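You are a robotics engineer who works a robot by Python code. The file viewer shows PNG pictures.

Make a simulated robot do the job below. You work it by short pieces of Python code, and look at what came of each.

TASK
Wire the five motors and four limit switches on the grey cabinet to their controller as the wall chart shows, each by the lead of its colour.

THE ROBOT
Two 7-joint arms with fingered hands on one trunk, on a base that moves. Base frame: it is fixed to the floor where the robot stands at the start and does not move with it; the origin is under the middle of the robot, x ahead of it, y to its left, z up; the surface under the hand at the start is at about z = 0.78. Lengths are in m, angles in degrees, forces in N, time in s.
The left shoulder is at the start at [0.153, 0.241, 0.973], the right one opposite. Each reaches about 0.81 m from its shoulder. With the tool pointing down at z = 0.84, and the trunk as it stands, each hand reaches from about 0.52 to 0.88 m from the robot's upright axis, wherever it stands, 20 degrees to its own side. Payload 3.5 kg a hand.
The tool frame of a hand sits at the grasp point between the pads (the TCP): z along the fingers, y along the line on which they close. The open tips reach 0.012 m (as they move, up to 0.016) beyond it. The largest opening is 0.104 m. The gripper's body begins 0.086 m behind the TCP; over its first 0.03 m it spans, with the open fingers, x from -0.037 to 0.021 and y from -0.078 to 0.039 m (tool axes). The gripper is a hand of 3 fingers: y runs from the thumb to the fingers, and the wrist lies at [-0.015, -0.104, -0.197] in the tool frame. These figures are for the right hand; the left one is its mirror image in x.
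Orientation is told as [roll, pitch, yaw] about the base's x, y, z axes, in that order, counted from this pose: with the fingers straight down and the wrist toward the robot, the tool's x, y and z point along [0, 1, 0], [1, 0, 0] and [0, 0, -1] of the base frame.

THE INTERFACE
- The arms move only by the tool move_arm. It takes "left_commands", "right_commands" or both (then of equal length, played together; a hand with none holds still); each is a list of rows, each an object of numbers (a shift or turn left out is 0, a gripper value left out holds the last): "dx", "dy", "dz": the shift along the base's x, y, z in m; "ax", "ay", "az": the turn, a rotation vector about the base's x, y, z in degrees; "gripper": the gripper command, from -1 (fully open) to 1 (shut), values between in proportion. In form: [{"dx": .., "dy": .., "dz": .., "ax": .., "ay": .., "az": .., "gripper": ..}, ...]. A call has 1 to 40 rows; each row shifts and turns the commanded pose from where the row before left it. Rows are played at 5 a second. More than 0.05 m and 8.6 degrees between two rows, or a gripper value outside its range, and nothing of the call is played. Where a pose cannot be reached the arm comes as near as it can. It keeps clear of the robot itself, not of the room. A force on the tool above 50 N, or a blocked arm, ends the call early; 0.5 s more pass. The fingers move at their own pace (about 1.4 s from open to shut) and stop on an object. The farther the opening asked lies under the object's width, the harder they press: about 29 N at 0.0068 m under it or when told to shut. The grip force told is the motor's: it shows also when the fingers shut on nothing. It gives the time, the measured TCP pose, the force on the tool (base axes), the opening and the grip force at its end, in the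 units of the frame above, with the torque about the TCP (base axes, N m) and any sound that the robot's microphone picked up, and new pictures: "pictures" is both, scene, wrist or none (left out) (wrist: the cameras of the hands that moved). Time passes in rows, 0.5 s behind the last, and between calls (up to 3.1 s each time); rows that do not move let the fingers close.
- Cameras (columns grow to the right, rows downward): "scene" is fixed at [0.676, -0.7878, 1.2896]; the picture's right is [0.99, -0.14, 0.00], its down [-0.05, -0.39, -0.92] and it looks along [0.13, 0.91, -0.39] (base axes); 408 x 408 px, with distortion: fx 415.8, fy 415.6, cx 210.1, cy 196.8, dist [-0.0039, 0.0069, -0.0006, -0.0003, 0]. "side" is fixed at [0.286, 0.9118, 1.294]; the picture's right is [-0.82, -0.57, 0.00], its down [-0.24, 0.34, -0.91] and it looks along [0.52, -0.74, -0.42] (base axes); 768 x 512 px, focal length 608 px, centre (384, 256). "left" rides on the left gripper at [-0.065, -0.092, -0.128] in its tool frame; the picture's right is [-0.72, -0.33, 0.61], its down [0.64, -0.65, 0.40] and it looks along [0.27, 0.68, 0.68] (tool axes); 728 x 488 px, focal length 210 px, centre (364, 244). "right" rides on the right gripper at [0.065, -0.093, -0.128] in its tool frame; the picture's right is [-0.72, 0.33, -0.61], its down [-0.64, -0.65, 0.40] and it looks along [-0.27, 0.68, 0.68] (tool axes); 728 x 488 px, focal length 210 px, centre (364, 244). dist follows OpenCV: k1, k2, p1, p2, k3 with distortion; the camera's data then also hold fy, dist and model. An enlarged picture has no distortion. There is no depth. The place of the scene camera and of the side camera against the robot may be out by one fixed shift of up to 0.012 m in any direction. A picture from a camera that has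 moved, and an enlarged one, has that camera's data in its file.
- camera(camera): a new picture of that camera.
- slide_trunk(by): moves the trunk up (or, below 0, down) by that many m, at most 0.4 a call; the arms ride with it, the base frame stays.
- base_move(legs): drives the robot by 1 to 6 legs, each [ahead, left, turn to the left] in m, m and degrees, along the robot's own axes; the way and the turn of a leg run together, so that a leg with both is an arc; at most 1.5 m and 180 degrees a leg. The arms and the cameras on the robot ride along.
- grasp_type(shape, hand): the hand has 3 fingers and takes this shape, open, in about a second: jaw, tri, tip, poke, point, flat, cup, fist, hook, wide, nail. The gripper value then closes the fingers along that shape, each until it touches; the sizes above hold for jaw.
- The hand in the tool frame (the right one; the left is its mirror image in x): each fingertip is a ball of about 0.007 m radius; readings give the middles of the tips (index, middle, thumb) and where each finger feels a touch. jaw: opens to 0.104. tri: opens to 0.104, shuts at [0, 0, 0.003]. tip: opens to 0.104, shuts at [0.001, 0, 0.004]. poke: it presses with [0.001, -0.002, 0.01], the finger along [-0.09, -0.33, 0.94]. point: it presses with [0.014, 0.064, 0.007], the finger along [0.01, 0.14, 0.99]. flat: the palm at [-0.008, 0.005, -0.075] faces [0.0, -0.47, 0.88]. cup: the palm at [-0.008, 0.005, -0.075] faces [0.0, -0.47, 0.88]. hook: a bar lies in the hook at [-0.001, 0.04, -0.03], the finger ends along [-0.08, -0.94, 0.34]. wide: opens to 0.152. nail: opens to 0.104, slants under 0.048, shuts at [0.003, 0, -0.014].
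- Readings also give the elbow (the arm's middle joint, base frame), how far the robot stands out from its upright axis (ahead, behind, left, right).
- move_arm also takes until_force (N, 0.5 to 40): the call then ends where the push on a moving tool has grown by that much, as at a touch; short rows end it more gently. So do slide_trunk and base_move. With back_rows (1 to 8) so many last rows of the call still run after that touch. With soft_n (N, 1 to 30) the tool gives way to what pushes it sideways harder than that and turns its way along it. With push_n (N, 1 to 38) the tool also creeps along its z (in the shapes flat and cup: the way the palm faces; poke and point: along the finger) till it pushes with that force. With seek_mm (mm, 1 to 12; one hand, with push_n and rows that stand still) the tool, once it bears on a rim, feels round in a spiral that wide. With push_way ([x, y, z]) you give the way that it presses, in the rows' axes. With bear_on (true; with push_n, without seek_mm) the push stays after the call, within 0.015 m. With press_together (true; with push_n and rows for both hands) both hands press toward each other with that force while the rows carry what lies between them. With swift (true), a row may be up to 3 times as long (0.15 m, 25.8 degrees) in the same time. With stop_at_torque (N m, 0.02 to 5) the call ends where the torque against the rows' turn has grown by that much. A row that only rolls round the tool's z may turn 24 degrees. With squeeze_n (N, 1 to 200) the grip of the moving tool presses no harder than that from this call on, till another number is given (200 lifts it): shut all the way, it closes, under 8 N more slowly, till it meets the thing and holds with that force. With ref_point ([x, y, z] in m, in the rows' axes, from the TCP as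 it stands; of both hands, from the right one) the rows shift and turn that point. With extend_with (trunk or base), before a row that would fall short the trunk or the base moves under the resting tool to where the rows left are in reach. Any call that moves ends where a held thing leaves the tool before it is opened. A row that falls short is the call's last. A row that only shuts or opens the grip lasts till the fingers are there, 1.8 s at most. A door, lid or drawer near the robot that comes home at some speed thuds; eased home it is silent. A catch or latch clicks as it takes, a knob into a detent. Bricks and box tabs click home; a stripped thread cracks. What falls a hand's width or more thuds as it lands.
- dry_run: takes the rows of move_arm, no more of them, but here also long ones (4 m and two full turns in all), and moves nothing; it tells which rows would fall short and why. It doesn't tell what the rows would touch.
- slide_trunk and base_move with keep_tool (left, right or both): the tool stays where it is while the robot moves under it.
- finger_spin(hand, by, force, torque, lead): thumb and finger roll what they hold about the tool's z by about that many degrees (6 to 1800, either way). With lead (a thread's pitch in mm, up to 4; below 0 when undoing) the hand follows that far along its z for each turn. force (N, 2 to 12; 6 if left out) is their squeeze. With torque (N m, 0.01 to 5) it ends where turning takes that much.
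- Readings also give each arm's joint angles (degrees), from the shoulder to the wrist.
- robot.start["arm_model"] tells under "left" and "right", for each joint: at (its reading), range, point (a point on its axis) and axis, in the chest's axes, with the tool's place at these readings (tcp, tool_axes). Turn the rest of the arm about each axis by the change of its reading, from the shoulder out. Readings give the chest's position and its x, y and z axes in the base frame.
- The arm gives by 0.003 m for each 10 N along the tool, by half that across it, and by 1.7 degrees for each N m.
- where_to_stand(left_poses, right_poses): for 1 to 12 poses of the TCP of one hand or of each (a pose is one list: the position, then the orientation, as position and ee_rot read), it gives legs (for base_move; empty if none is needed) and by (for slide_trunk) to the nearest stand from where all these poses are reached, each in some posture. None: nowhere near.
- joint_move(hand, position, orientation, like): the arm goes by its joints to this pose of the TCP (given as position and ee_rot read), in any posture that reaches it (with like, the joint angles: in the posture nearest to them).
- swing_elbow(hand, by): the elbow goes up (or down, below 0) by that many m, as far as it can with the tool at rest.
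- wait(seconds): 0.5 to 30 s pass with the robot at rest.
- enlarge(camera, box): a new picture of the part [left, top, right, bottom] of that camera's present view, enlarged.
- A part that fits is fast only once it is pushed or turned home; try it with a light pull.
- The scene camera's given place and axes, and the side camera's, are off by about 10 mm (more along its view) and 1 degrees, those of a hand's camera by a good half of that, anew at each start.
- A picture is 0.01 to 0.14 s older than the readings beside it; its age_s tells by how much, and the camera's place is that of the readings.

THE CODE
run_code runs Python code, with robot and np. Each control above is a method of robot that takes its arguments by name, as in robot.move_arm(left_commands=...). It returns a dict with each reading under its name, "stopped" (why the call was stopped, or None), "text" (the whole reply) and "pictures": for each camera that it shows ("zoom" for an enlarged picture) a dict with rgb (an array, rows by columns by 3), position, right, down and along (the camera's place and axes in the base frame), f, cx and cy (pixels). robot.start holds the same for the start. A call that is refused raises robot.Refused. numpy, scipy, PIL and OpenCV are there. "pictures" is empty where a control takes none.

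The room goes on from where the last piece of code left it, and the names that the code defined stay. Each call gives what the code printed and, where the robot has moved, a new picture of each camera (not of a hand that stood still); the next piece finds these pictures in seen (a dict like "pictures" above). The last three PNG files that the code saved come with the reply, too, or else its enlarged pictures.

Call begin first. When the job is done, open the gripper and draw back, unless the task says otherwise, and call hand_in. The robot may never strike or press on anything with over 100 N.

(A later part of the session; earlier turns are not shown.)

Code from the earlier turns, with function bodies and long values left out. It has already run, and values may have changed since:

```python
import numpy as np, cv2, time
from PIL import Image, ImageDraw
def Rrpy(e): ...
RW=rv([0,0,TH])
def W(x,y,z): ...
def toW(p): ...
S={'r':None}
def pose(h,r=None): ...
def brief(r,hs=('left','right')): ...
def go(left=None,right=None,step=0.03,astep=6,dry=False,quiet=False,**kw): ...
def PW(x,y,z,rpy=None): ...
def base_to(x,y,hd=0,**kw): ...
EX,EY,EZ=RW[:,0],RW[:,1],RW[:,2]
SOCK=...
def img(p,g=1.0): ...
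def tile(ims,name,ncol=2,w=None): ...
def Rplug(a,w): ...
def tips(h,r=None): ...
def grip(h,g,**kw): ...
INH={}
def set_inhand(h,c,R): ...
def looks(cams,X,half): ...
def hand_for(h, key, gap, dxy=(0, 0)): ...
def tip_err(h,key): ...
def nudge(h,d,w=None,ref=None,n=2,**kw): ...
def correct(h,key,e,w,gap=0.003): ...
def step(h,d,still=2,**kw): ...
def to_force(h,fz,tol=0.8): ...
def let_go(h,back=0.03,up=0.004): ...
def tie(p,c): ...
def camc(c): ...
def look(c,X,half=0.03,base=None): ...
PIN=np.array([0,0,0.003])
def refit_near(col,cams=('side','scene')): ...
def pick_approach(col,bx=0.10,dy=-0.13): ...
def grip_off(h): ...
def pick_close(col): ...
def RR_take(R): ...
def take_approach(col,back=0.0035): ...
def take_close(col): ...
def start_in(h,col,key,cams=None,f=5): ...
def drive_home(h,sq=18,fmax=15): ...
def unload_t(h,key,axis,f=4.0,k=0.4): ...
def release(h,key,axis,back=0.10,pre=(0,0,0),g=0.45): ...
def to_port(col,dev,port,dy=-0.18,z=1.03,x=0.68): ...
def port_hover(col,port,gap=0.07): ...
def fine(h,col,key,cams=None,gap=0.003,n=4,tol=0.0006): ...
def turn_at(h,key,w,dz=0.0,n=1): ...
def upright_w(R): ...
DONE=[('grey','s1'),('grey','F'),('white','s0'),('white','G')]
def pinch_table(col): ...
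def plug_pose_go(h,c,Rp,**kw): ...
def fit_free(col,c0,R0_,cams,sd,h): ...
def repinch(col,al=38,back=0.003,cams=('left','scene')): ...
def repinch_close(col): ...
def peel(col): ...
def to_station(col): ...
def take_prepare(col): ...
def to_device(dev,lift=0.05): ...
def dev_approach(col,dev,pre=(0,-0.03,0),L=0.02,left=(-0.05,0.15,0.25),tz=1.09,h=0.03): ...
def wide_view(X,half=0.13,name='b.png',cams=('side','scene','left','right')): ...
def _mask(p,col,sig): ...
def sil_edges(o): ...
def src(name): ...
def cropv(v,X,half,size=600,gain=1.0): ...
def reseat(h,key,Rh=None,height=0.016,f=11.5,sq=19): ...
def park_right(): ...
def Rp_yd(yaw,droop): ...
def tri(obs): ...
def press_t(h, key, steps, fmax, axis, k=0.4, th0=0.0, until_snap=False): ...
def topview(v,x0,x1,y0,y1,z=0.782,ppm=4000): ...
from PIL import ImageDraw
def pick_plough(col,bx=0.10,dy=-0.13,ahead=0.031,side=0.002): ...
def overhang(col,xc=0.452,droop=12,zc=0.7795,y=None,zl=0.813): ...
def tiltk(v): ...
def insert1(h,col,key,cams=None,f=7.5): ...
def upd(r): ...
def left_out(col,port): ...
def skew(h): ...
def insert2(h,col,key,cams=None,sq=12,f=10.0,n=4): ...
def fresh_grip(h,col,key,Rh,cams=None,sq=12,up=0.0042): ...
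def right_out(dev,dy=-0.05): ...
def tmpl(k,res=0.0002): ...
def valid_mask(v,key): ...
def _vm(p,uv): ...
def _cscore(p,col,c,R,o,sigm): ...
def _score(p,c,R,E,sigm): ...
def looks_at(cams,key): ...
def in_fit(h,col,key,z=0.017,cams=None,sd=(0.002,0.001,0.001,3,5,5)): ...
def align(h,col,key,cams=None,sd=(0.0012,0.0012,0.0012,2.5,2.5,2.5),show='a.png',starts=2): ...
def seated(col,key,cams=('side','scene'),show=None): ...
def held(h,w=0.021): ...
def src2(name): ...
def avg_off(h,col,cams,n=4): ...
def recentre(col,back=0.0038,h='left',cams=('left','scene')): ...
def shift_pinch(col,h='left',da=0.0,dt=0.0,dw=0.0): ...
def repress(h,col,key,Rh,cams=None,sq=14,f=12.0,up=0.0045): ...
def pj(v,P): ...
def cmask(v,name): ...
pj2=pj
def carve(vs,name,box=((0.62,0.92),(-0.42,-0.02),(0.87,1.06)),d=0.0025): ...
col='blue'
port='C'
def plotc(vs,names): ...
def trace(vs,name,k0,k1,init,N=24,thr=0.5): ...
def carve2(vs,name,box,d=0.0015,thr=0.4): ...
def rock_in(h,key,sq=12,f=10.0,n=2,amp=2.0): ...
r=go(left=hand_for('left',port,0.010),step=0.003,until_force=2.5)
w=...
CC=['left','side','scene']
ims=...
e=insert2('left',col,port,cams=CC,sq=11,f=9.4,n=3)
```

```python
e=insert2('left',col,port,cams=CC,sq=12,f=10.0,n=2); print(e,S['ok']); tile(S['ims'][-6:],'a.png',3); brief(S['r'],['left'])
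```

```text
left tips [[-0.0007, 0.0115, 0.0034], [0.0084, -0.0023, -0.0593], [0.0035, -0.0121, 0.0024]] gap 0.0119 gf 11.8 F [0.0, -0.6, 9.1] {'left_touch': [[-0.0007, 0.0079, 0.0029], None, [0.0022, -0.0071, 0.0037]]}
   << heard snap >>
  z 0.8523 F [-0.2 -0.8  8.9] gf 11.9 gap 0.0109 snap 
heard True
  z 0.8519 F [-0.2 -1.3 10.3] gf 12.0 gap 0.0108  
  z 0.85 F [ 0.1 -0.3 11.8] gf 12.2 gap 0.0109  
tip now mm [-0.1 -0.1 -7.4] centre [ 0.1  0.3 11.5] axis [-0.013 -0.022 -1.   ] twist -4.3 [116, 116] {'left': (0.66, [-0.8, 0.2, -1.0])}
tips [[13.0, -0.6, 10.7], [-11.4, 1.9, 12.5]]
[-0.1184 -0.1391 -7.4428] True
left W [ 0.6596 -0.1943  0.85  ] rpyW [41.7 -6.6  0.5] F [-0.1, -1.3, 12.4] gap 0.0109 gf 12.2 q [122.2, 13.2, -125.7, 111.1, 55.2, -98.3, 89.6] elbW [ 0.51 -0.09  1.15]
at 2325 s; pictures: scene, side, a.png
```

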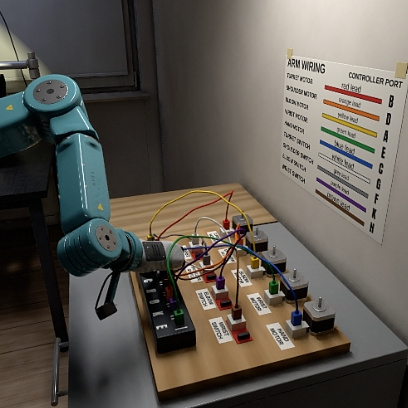

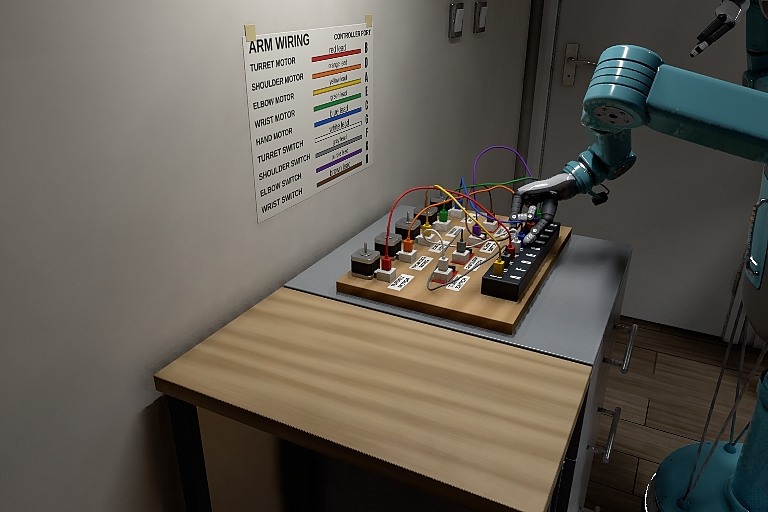

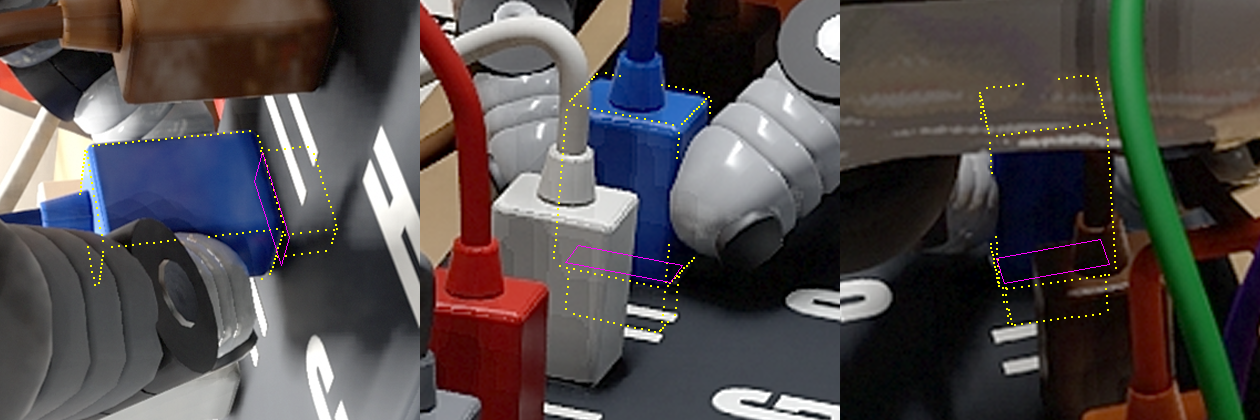

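```python
unload_t('left',port,S['lax'],f=2.5,k=0.15)
grip('left',0.6); nudge('left',EZ*0.010,n=3)
p,R=pose('left'); r=nudge('left',-R[:,2]*0.024+EZ*0.010,n=7,until_force=2.2); brief(r,['left'])
vs=looks(['side','scene','left'],W(0.68,-0.22,0.885),0.07); tile([img(v,1.0) for v in vs],'b.png',2)
```

```text
z 0.8498 F [-0.1 -0.1  4.6] gf 11.7 gap 0.0108  
  z 0.8526 F [ 0.1 -1.   1.7] gf 11.2 gap 0.0108  
left tips [[0.0004, 0.018, 0.0041], [0.009, -0.0034, -0.0472], [0.0001, -0.0191, 0.0026]] gap 0.023 gf 0.1 F [-0.1, 0.5, -0.1] {}
left W [ 0.6564 -0.2099  0.8898] rpyW [42.2 -5.1  0.4] F [-1.1, -0.3, 0.2] gap 0.021 gf 0.1 q [125.9, 12.6, -120.9, 110.3, 60.8, -100.5, 84.4] elbW [ 0.51 -0.09  1.17]
at 2330 s; pictures: scene, left, side, b.png
```

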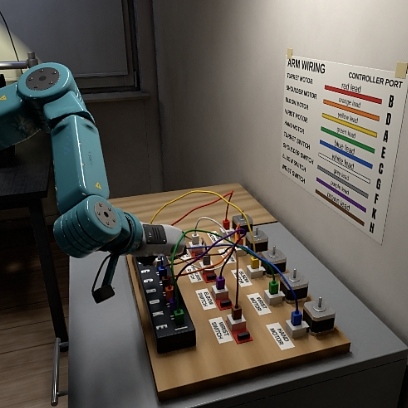

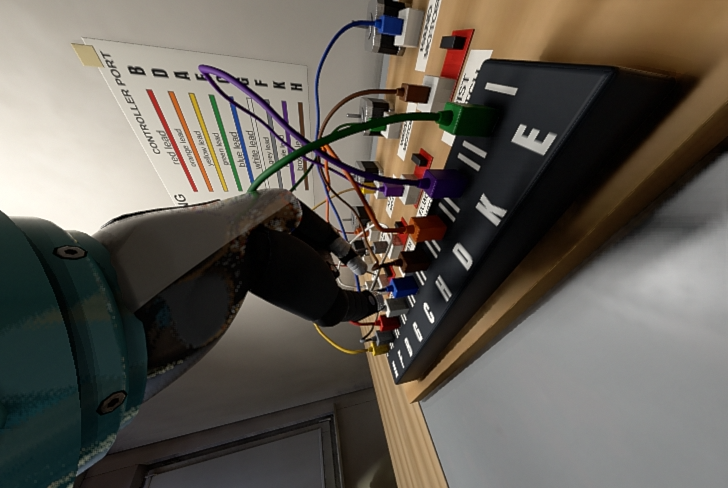

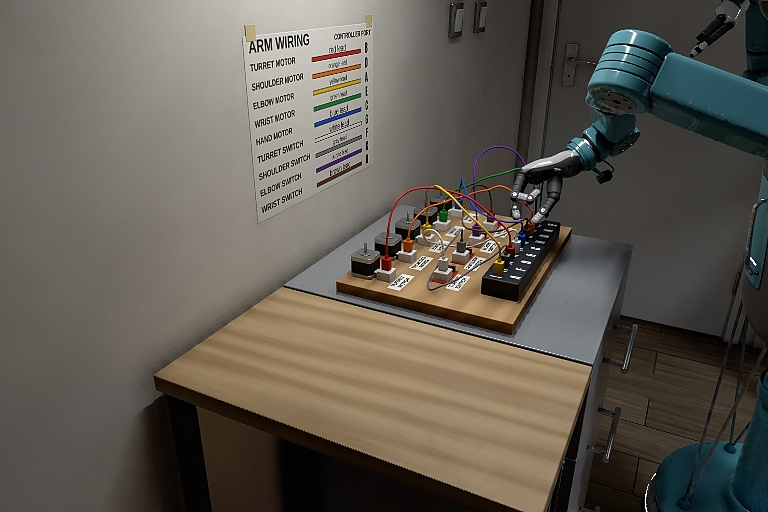

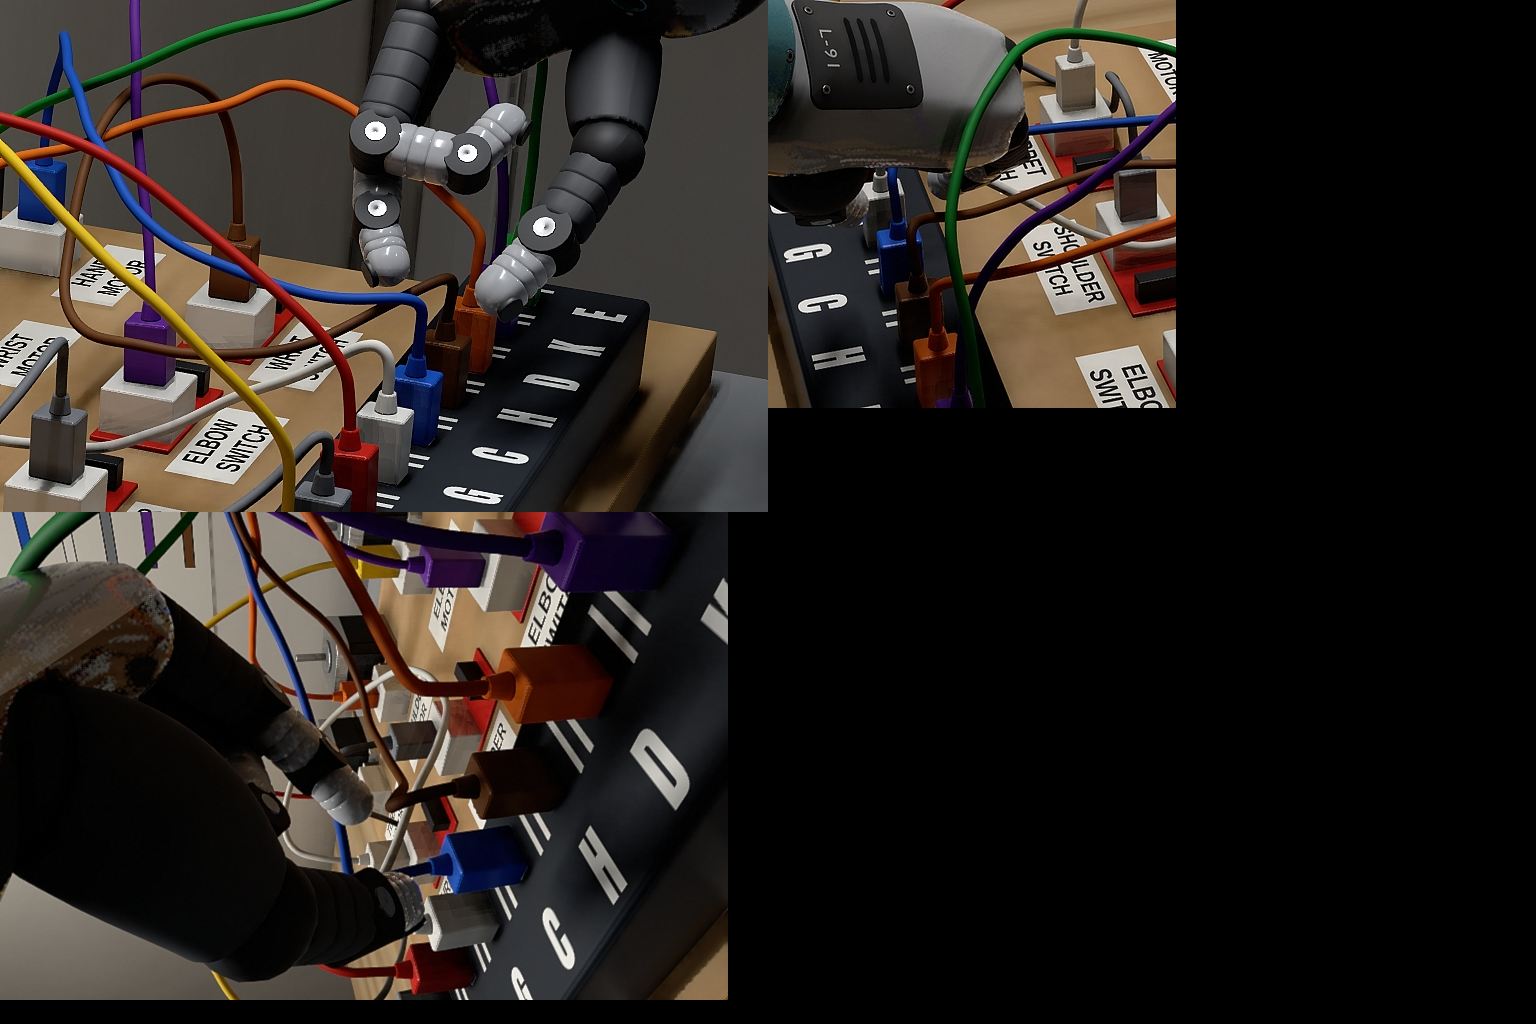

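```python
r=nudge('left',-EX*0.02+EZ*0.015,n=5,until_force=2.2)
if not r['stopped']: r=nudge('left',-EX*0.04+EZ*0.02,n=8,until_force=2.2)
if not r['stopped']: r=go(left=(W(0.56,-0.215,1.02),None),step=0.012,until_force=2.5,quiet=True)
if not r['stopped']: go(left=PW(0.55,-0.16,1.12,[15,0,0]),step=0.02)
DONE.append((col,port)); ALL={}
for c_,k_ in DONE: ALL[k_]=seated(c_,k_)
tile([im.resize((300,300)) for k in 'AFBGCHDKE' for im in ALL[k]],'a.png',6)
tile([im.resize((300,300)) for k in ['m0','m1','m2','m3','m4','s0','s1','s2','s3'] for im in ALL[k]],'b.png',6)
```

```text
left W [ 0.5501 -0.1613  1.1194] rpyW [14.5 -0.3 -0.1] F [-0.2, 0.1, -0.3] gap 0.0209 gf 0.1 q [156.4, 46.0, -98.3, 122.8, 96.7, -97.8, 67.1] elbW [0.36 0.07 1.26]
seat grey s1 centre-socket mm [ 0.06  0.01 10.76] proud -0.14 rot [ 1.  -0.1  0.7] score 127
seat grey F centre-socket mm [-0.35 -0.26 10.86] proud -0.04 rot [-1.2 -0.9  0.3] score 90
seat white s0 centre-socket mm [ 0.36 -0.12 10.79] proud -0.11 rot [-0.4 -3.5  0.3] score 116
seat white G centre-socket mm [-0.07  0.07 10.64] proud -0.26 rot [ 0.5  0.2 -0.5] score 97
seat red m0 centre-socket mm [ 0.13 -0.01 11.29] proud 0.39 rot [ 2.4 -0.8  0.5] score 137
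seat red B centre-socket mm [ 0.9   0.37 11.5 ] proud 0.6 rot [ 1.2  0.9 -2.6] score 103
seat orange m1 centre-socket mm [-0.29 -0.07 11.8 ] proud 0.9 rot [-2.3 -1.6  1.3] score 100
seat orange D centre-socket mm [-0.05  0.34 10.85] proud -0.05 rot [ 0.4 -1.6 -0.1] score 97
seat yellow m2 centre-socket mm [ 0.06 -0.18 11.06] proud 0.16 rot [ 0.4 -2.3  1.1] score 111
seat yellow A centre-socket mm [ 0.4  -0.53 11.03] proud 0.13 rot [ 0.2 -2.9  0.9] score 113
seat purple s2 centre-socket mm [ 0.28 -0.04 11.45] proud 0.55 rot [-0.8  1.8 -3. ] score 84
seat purple K centre-socket mm [-0.02 -0.01 10.77] proud -0.13 rot [ 1.  -0.2  0. ] score 100
seat brown s3 centre-socket mm [-0.03 -0.46 10.99] proud 0.09 rot [-1.5  0.5 -1. ] score 99
seat brown H centre-socket mm [ 0.13 -0.03 10.69] proud -0.21 rot [3.4 0.9 2.9] score 62
seat green m3 centre-socket mm [-0.08  0.36 11.27] proud 0.37 rot [-1.2  1.   0.7] score 113
seat green E centre-socket mm [ 0.17 -0.12 10.71] proud -0.19 rot [ 0.3 -2.2  0.1] score 119
seat blue m4 centre-socket mm [-0.38  0.35 11.19] proud 0.29 rot [0.4 0.7 1.5] score 109
seat blue C centre-socket mm [-0.15  0.19 11.16] proud 0.26 rot [ 1.7 -0.2 -0. ] score 108
at 2340 s; pictures: scene, left, side, a.png, b.png
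```

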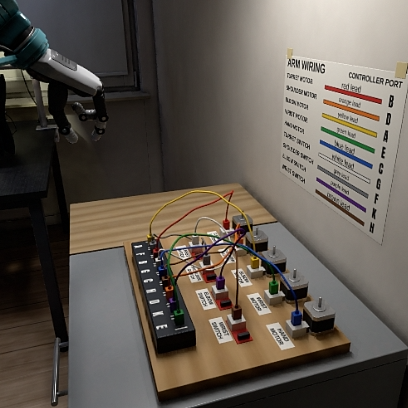

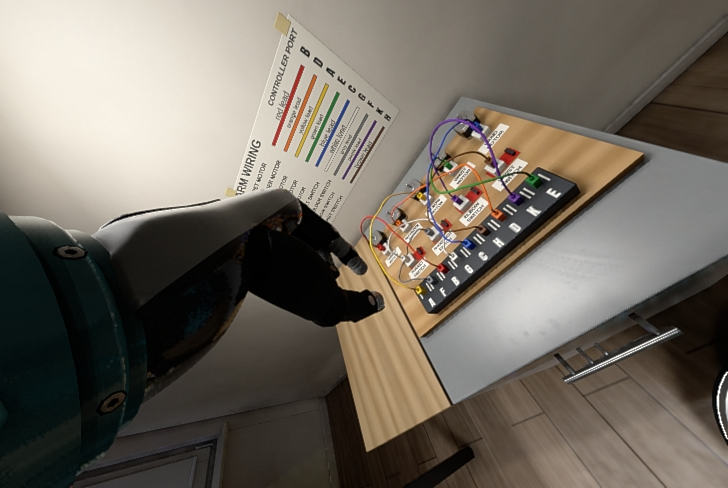

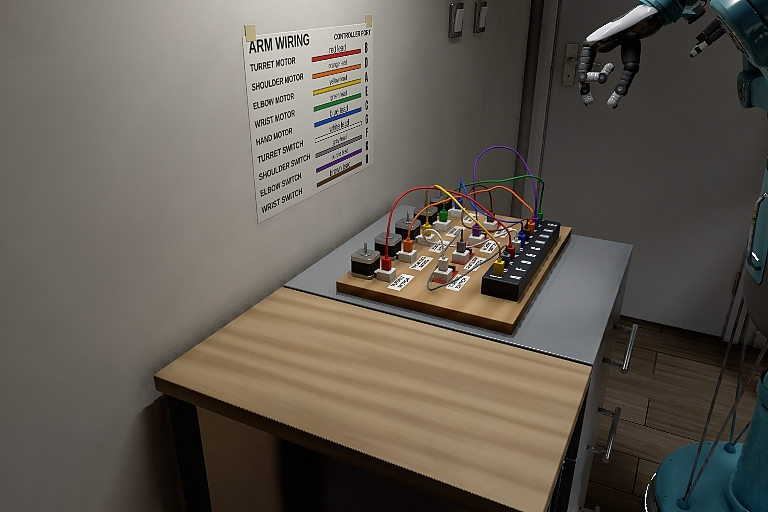

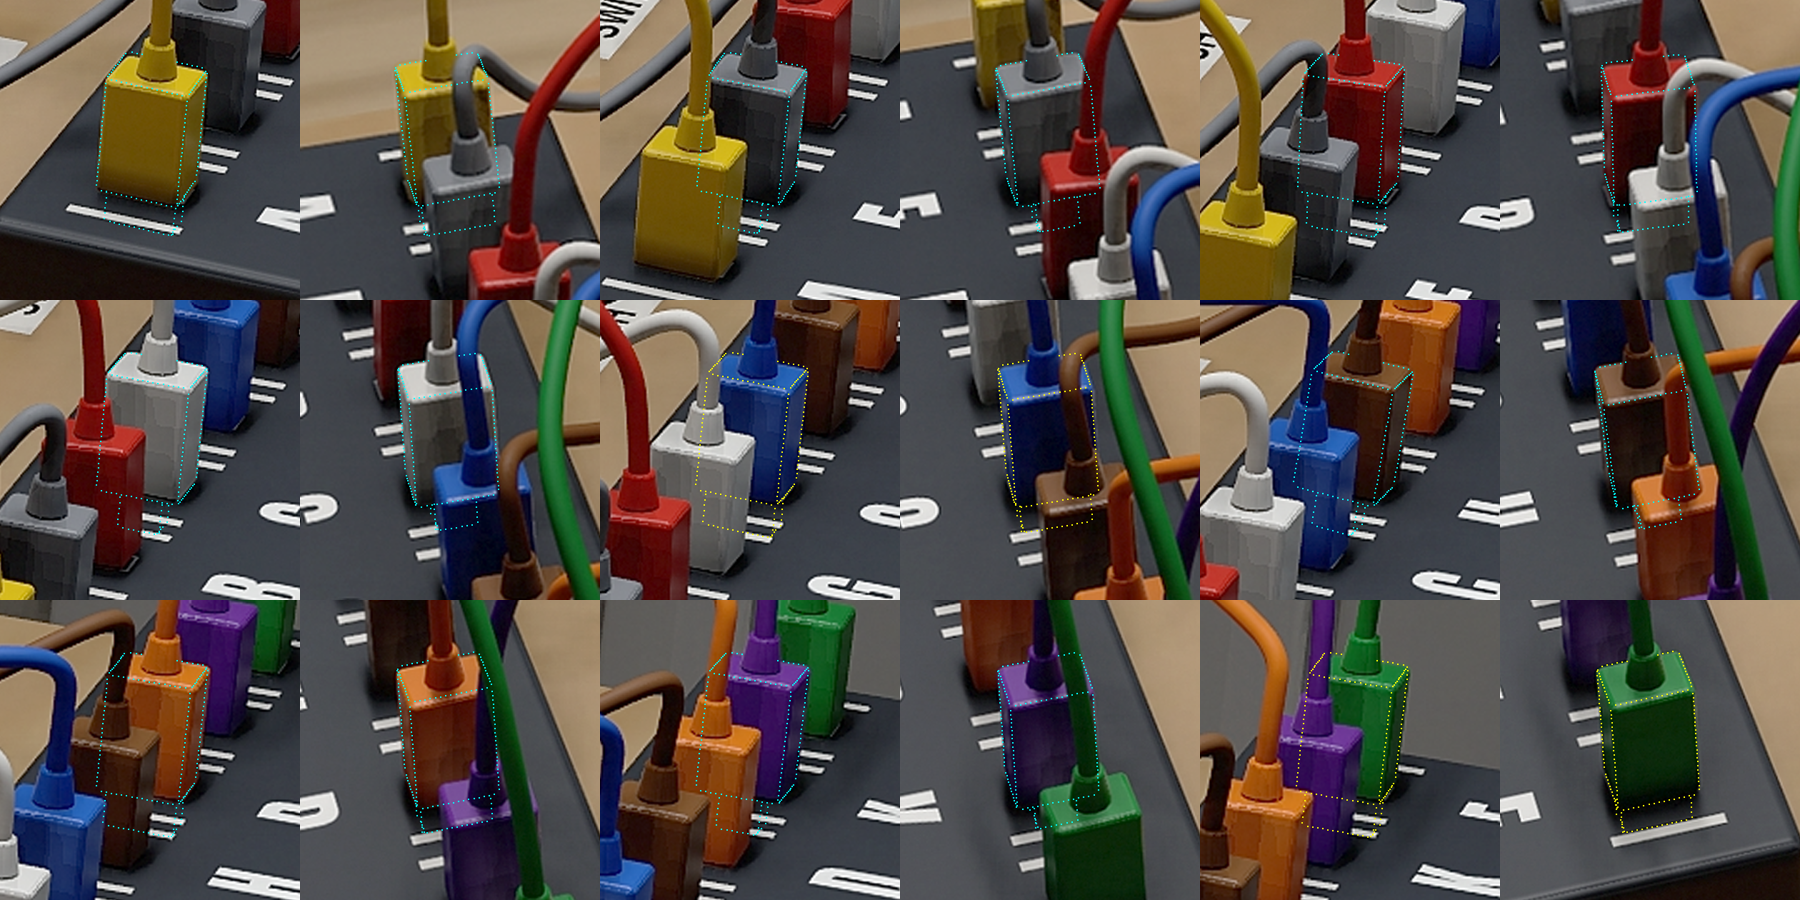

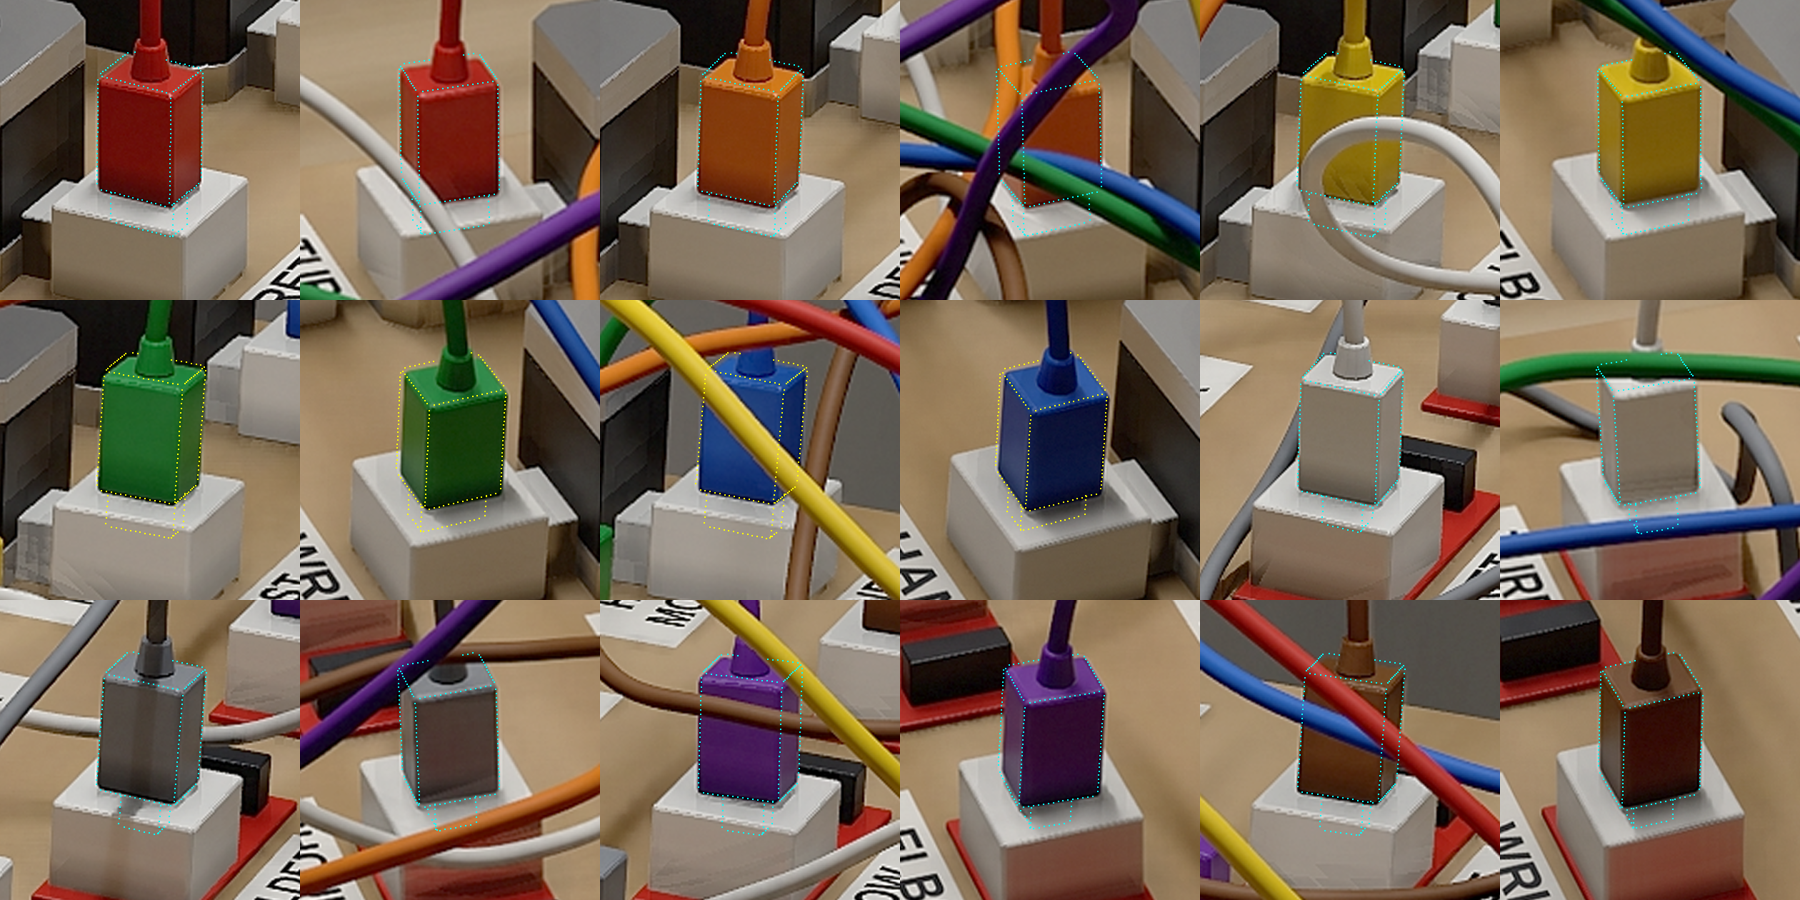

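```python
base_to(0.04,-0.24)
r=go(left=PW(0.53,-0.03,1.0,[35,0,0]),step=0.02,astep=4,until_force=3)
r=go(left=PW(0.545,-0.02,0.86,[52,0,0]),step=0.012,astep=3,until_force=3)
v=look('left',SOCK['B']+EZ*0.008,0.02); print(toW(v['position']))
ims=[]
for k in 'AFBGCHDKE':
    v=look('left',SOCK[k]+EZ*0.008,0.022)
    if v is not None:
        im=img(v,0.75); ImageDraw.Draw(im).text((5,5),k,fill='yellow'); ims.append(im)
tile(ims,'a.png',3)
```

```text
base [ 0.0474 -0.2426 -0.1   ] None
left W [ 0.5303 -0.0307  1.0005] rpyW [34.8 -0.2 -0.2] F [-0.5, 1.1, 0.3] gap 0.0209 gf 0.2 q [142.7, 31.2, -113.1, 125.4, 75.8, -98.8, 74.8] elbW [0.37 0.13 1.25]
left W [ 0.5444 -0.0188  0.86  ] rpyW [52.1  0.1  0.3] F [0.3, 0.1, -0.5] gap 0.0209 gf 0.1 q [124.0, 14.3, -130.2, 118.1, 60.0, -102.9, 86.2] elbW [0.43 0.05 1.17]
[ 0.4477 -0.1615  0.8847]
at 2353 s; pictures: scene, right, left, side
```

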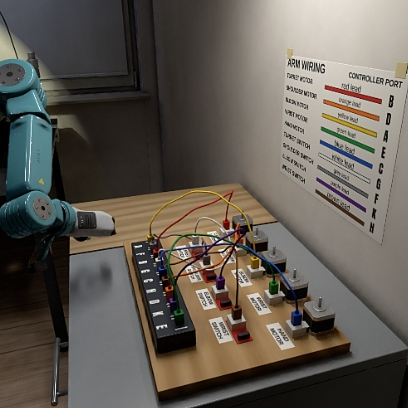

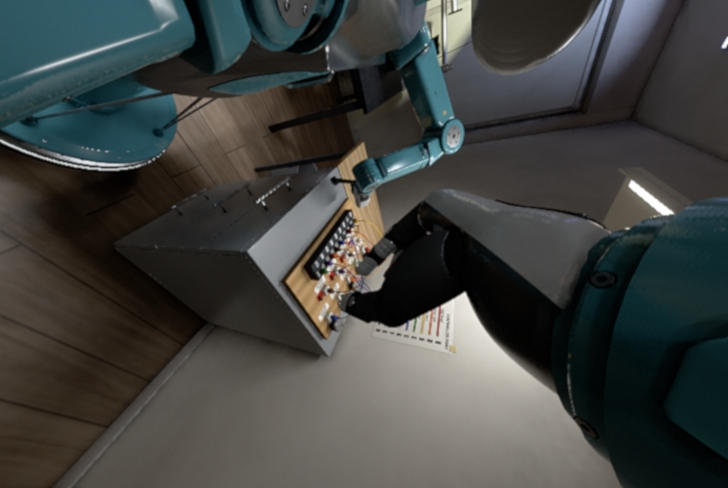

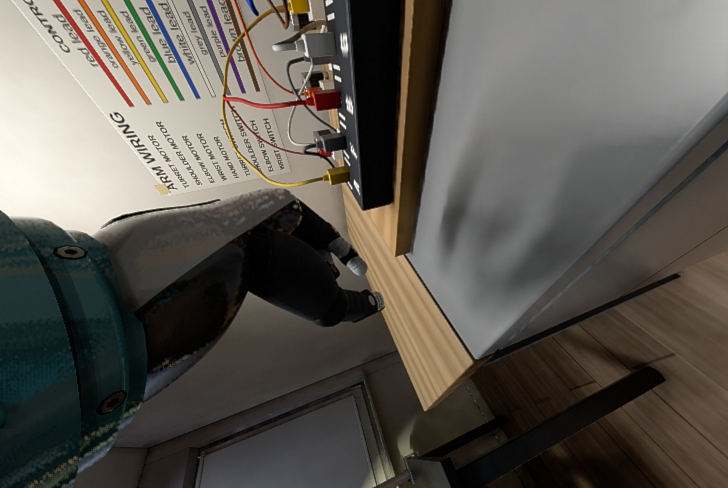

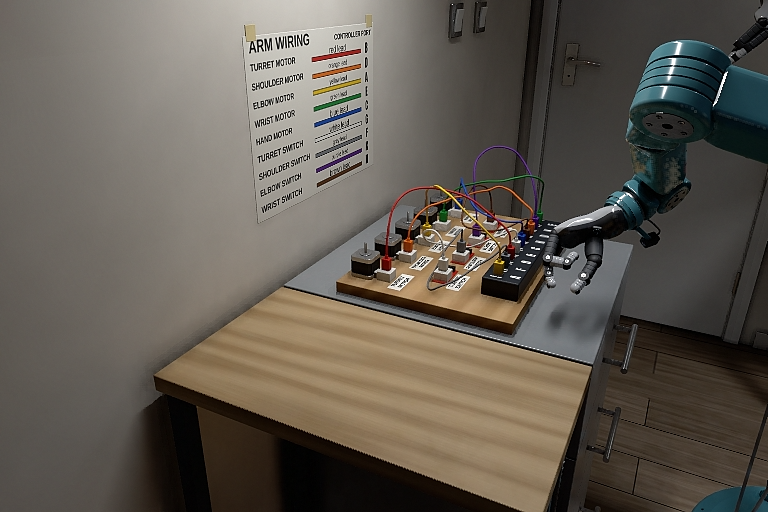

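```python
def upview(cam,X,half=0.02,size=440,label=None,gain=1.0):
    v=look(cam,X,half*1.15)
    if v is None: return None
    C=np.array(v['position']); u=X-C; D=np.linalg.norm(u); u/=D; rr=np.cross(u,EZ); rr/=np.linalg.norm(rr); dd=np.cross(u,rr)
    a=np.linspace(-half,half,size); A,B=np.meshgrid(a,a); P=X+A[...,None]*rr+B[...,None]*dd
    U,V=pj2(v,P); im=cv2.remap(np.asarray(v['rgb']).astype('uint8'),U.astype('float32'),V.astype('float32'),cv2.INTER_CUBIC)
    im=Image.fromarray((255*(im/255.)**(1/gain)).astype('uint8'))
    if label: ImageDraw.Draw(im).text((5,5),label+' d=%.2f el=%.0f'%(D,np.degrees(np.arcsin(-u[2]))),fill='yellow')
    return im
ims=[upview('left',SOCK[k]+EZ*0.010,0.018,label=k,gain=1.6) for k in 'AFBG']
tile([i for i in ims if i],'c1.png',4)
```

```text
at 2353 s; pictures: c1.png
```

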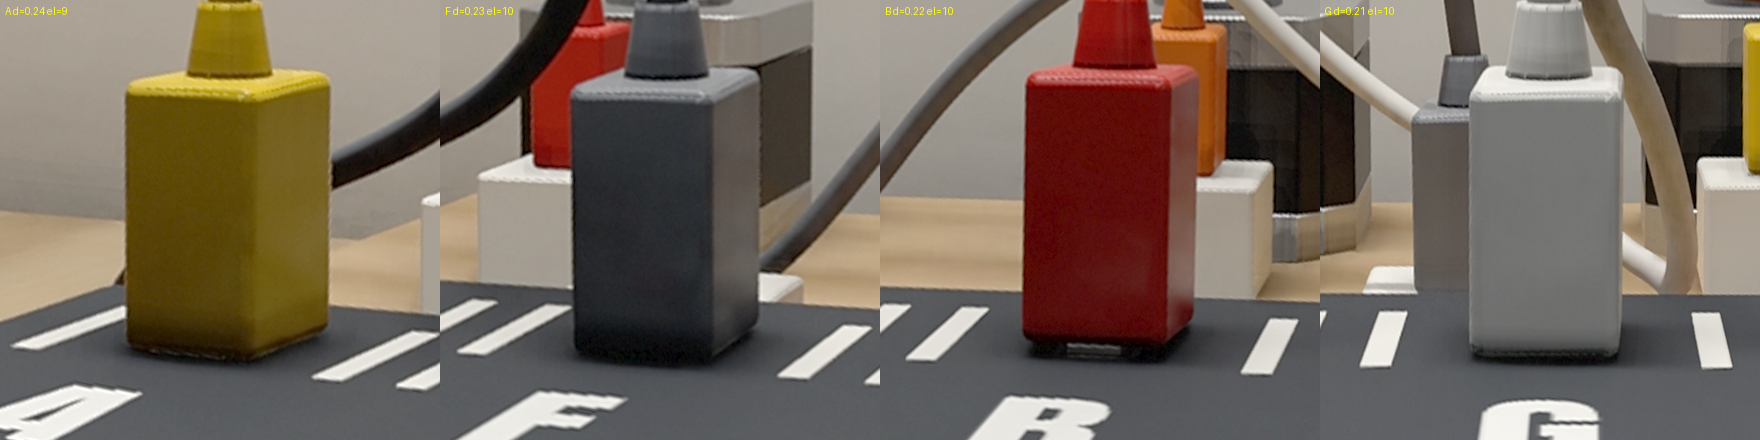

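```python
base_to(0.045,-0.345)
ims=[upview('left',SOCK[k]+EZ*0.010,0.018,label=k,gain=1.6) for k in 'GCH']
base_to(0.045,-0.43); brief(S['r'],['left'])
ims+=[upview('left',SOCK[k]+EZ*0.010,0.018,label=k,gain=1.6) for k in 'DKE']
tile([i for i in ims if i],'c2.png',3)
```

```text
base [ 0.0398 -0.3398 -0.2   ] None
base [ 0.0449 -0.4293 -0.6   ] None
left W [ 0.5482 -0.2103  0.8601] rpyW [52.1  0.1  0.2] F [-0.9, 0.3, -0.3] gap 0.0209 gf 0.0 q [124.0, 14.4, -130.2, 118.1, 60.0, -102.9, 86.2] elbW [ 0.44 -0.14  1.17]
at 2356 s; pictures: scene, right, left, side, c2.png
```

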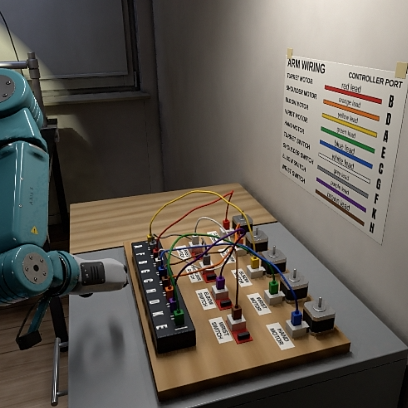

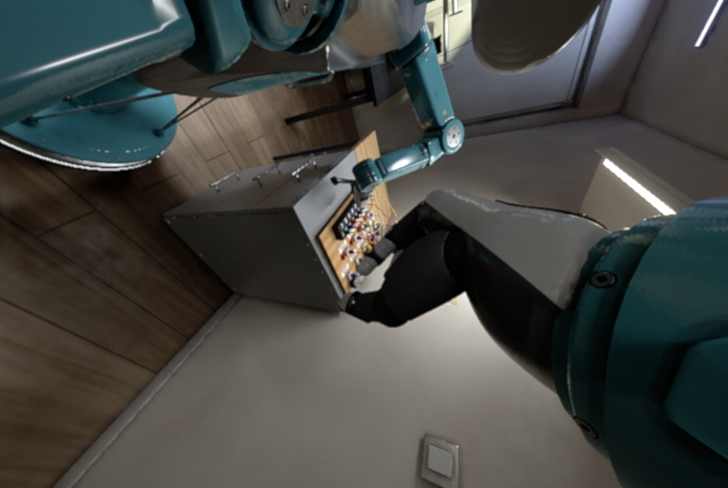

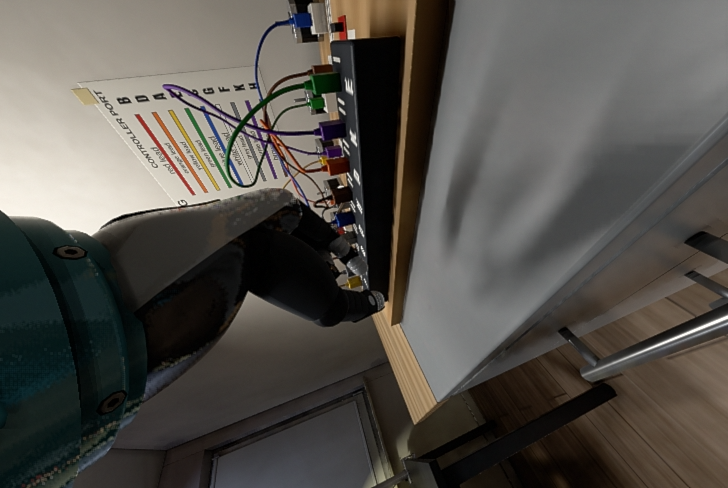

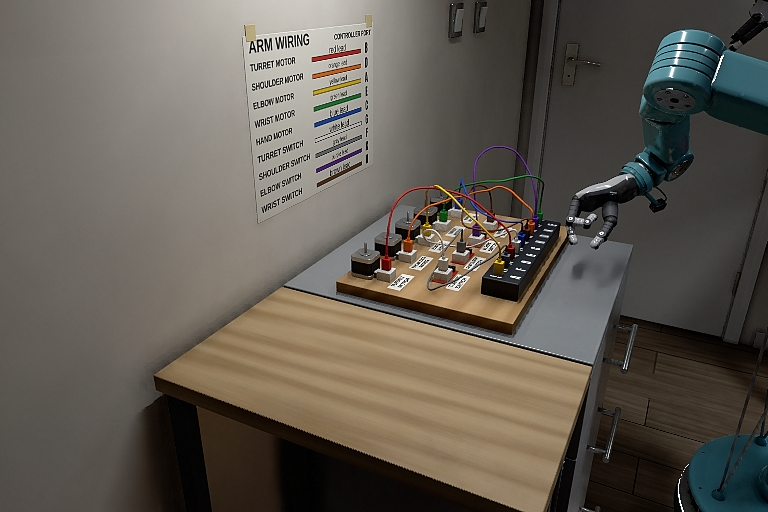

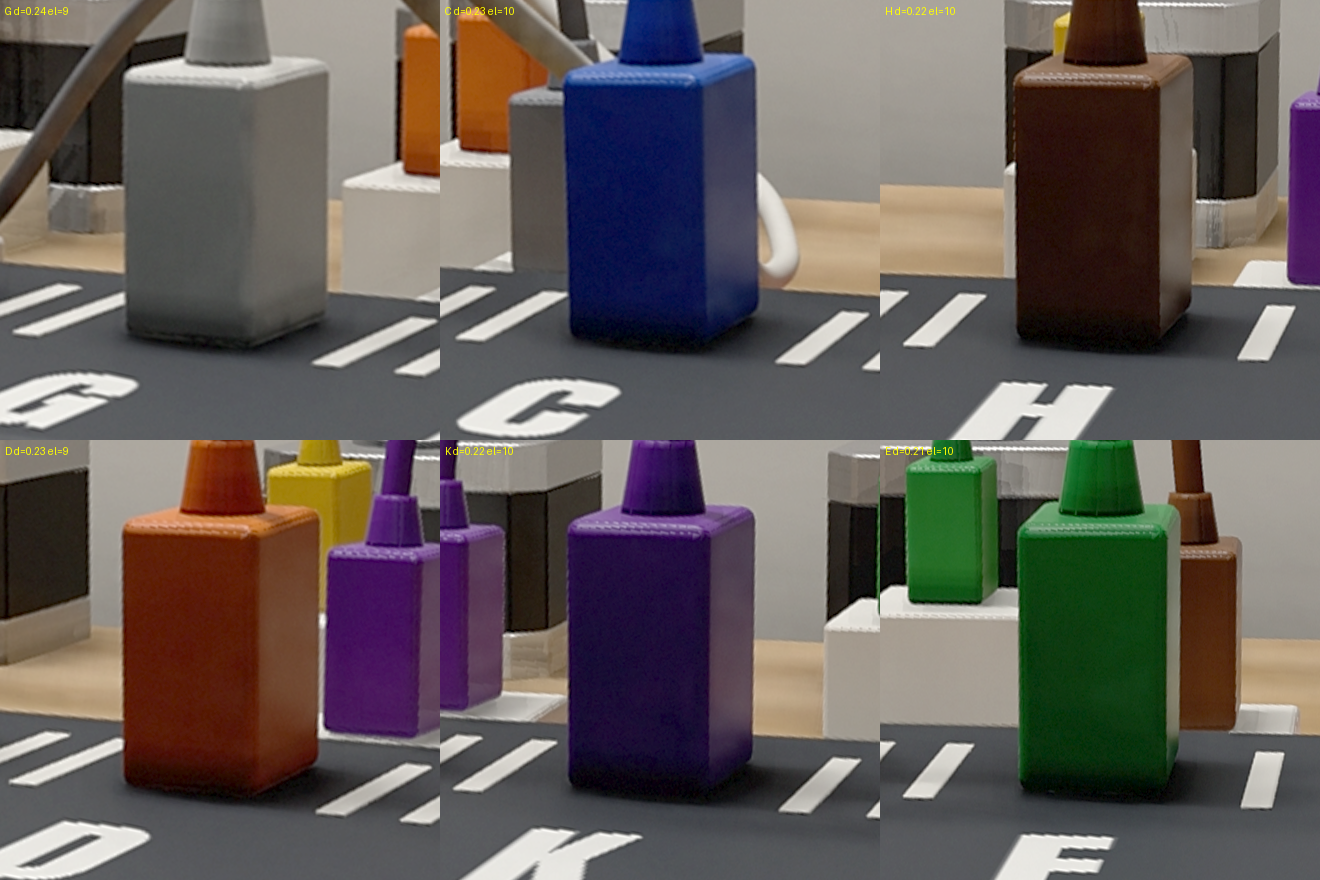

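```python
col='red'; port='B'
r=go(left=PW(0.55,-0.22,0.97,[40,0,0]),step=0.015,astep=3,until_force=3)
base_to(0.10,-0.305)
Rh=RW@Rrpy([40,-3,0]); grip('left',0.55)
pg=SOCK[port]+EZ*0.0165+EX*0.0005-Rh@PIN; pa=pg-Rh[:,2]*0.045+EZ*0.012
r=go(left=(pa-EX*0.05+EZ*0.01,Rh),step=0.01,astep=3,until_force=2.5)
if not r['stopped']: r=go(left=(pa,Rh),step=0.005,until_force=2.2)
if not r['stopped']: r=go(left=(pg-Rh[:,2]*0.012+EZ*0.004,Rh),step=0.004,until_force=2.2)
print(r['stopped'],np.round(toW(tips('left')[[0,2]]-SOCK[port])*1e3,1))
vs=looks(['side','left'],SOCK[port]+EZ*0.03,0.06); tile([img(v,1.0) for v in vs],'b.png',2)
```

```text
left W [ 0.5487 -0.2205  0.971 ] rpyW [40.2  0.1 -0.1] F [0.3, -0.3, 0.6] gap 0.0209 gf 0.0 q [139.1, 26.5, -117.8, 122.6, 71.3, -99.1, 75.7] elbW [ 0.39 -0.08  1.24]
base [ 0.0957 -0.3036 -0.5   ] None
left tips [[0.0003, 0.0185, 0.0039], [0.009, -0.0034, -0.0472], [-0.0002, -0.0204, 0.0035]] gap 0.023 gf 0.2 F [0.0, -0.3, 0.0] {}
left W [ 0.6083 -0.1549  0.913 ] rpyW [40.  -2.9  0.1] F [0.1, 0.0, -0.1] gap 0.023 gf 0.1 q [129.0, 13.1, -118.4, 116.2, 66.8, -101.1, 87.2] elbW [ 0.48 -0.02  1.2 ]
left W [ 0.6585 -0.1548  0.9011] rpyW [40.  -2.9  0.1] F [-0.2, -0.2, 0.2] gap 0.023 gf 0.1 q [125.8, 11.9, -121.1, 105.1, 62.8, -95.2, 80.3] elbW [ 0.49 -0.03  1.18]
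left W [ 0.6568 -0.1344  0.8686] rpyW [40.  -2.9  0.1] F [0.4, -0.3, -1.3] gap 0.023 gf 0.1 q [123.7, 13.9, -124.8, 107.2, 59.1, -93.1, 83.2] elbW [ 0.49 -0.02  1.17]
None [[ 16.4  -8.   29.9]
 [-22.5  -8.8  27.9]]
at 2372 s; pictures: scene, right, left, side, b.png
```

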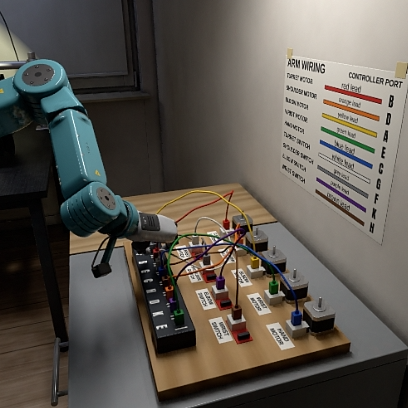

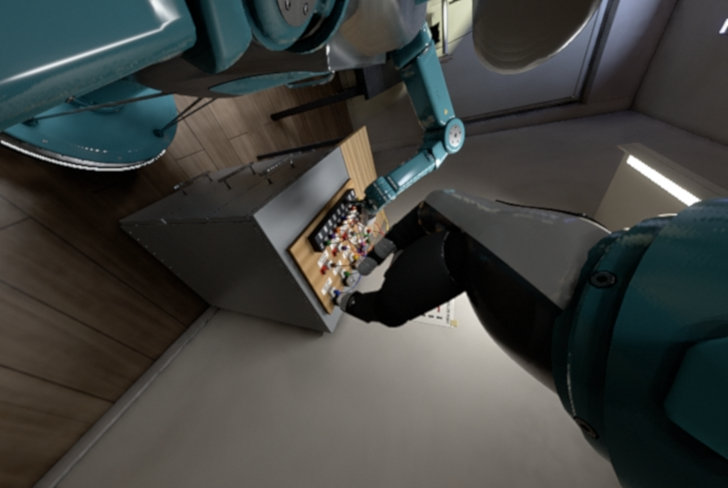

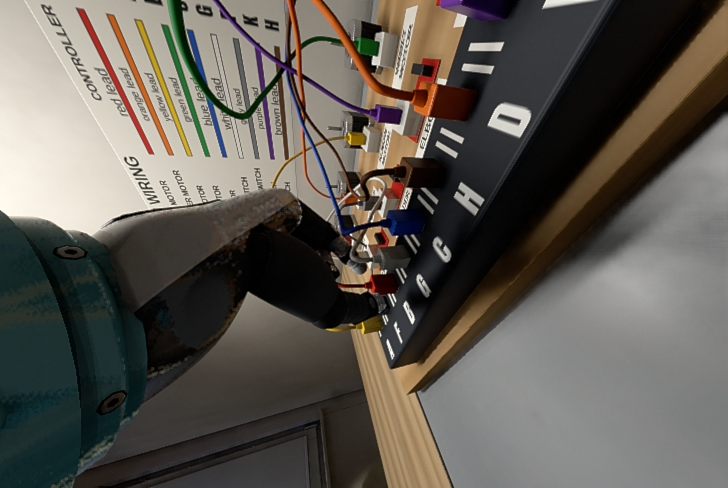

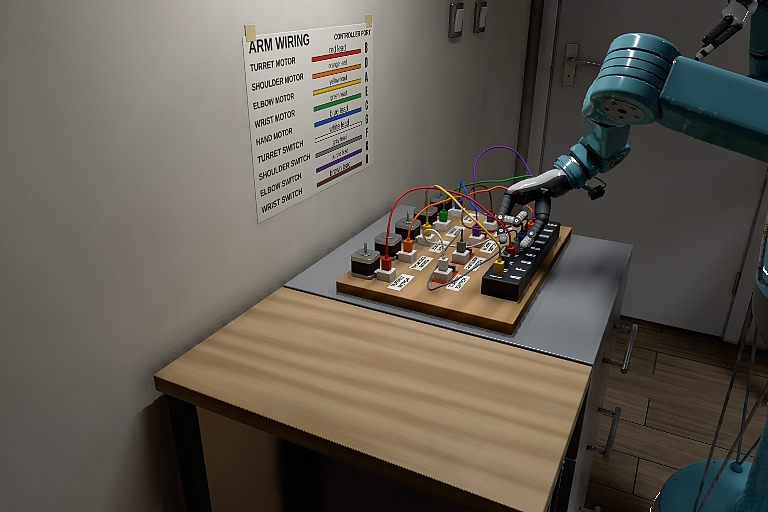

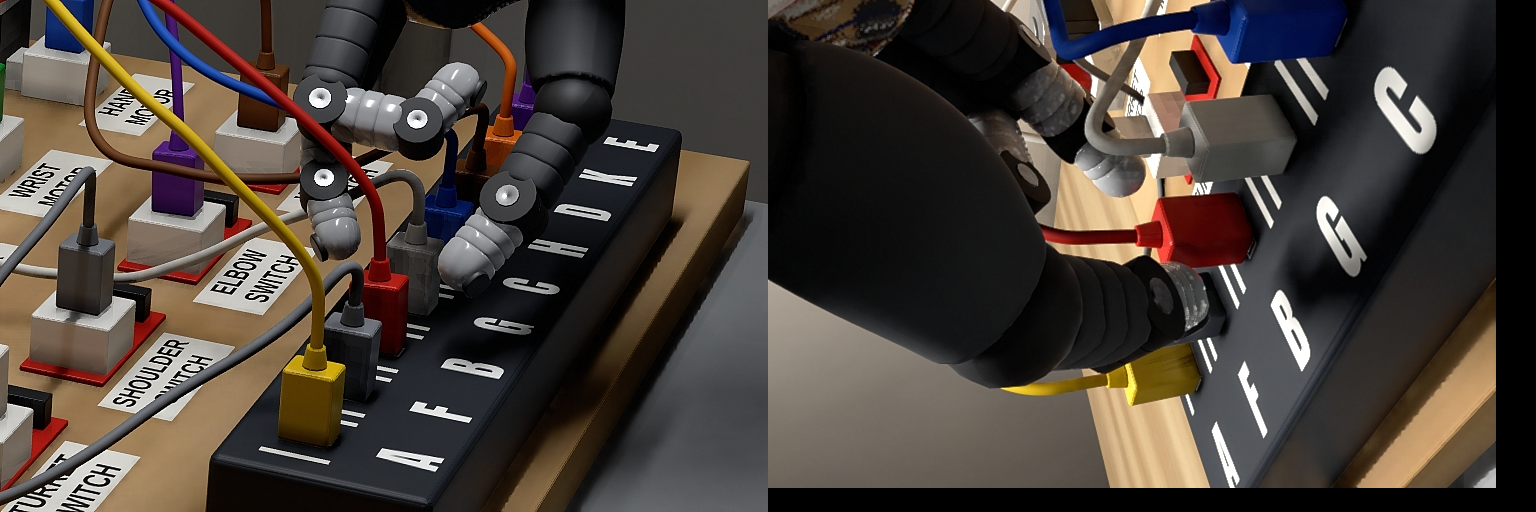

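```python
tgt=SOCK[port]+EZ*0.0165+EX*0.0007+EY*0.0002
r=go(left=(tgt-Rh@PIN,Rh),step=0.003,until_force=2.5); es=[]
for i in range(3): nudge('left',EZ*0.0004*(-1)**i,n=1); step('left',np.zeros(3),1); es.append(tips('left')[[0,2]].mean(0)-tgt)
print(np.round(toW(np.array(es))*1e3,1))
if np.linalg.norm(np.mean(es,0))>0.0007: nudge('left',-np.mean(es,0)*0.8); step('left',np.zeros(3),1)
grip('left',1,squeeze_n=5); print(np.round(toW(tips('left')[[0,2]]-SOCK[port])*1e3,1))
set_inhand('left',SOCK[port]+EZ*0.0117,Rplug(-EZ,EX)); DONE.remove(('red','B'))
e,c,R=in_fit('left',col,port,z=0.0117,cams=['left','side'],sd=(0.001,0.001,0.001,3,3,3)); set_inhand('left',c,R); print(grip_off('left'),INH['left'][0]); tile(S['ims'],'a.png',2)
```

```text
left W [ 0.6607 -0.1246  0.856 ] rpyW [40.  -3.4  0. ] F [-0.9, -0.5, 0.0] gap 0.023 gf 0.0 q [122.3, 15.1, -126.3, 107.3, 56.5, -92.1, 84.2] elbW [ 0.5  -0.01  1.16]
[[0.1 0.1 0.1]
 [0.1 1.5 0.5]
 [0.8 1.7 0.3]]
left tips [[-0.0006, 0.0125, 0.0038], [0.0096, -0.0033, -0.0505], [0.0002, -0.0129, 0.0029]] gap 0.0105 gf 4.8 F [-1.6, -0.1, -0.1] {'left_touch': [[0.0004, 0.0083, 0.0043], None, [-0.0017, -0.0071, 0.0037]]}
[[ 13.    1.3  17.7]
 [-12.5   1.3  17.5]]
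tip now mm [ 0.3  0.2 -7.2] centre [ 1.1 -0.1 11.7] axis [-0.042  0.016 -0.999] twist 0.8 [85, 85] {'left': (0.83, [0.4, -0.8, -1.0])}
[-5.9 -1.1 -1.5] [-0.0051  0.0003  0.007 ]
at 2379 s; pictures: scene, left, side, a.png
```

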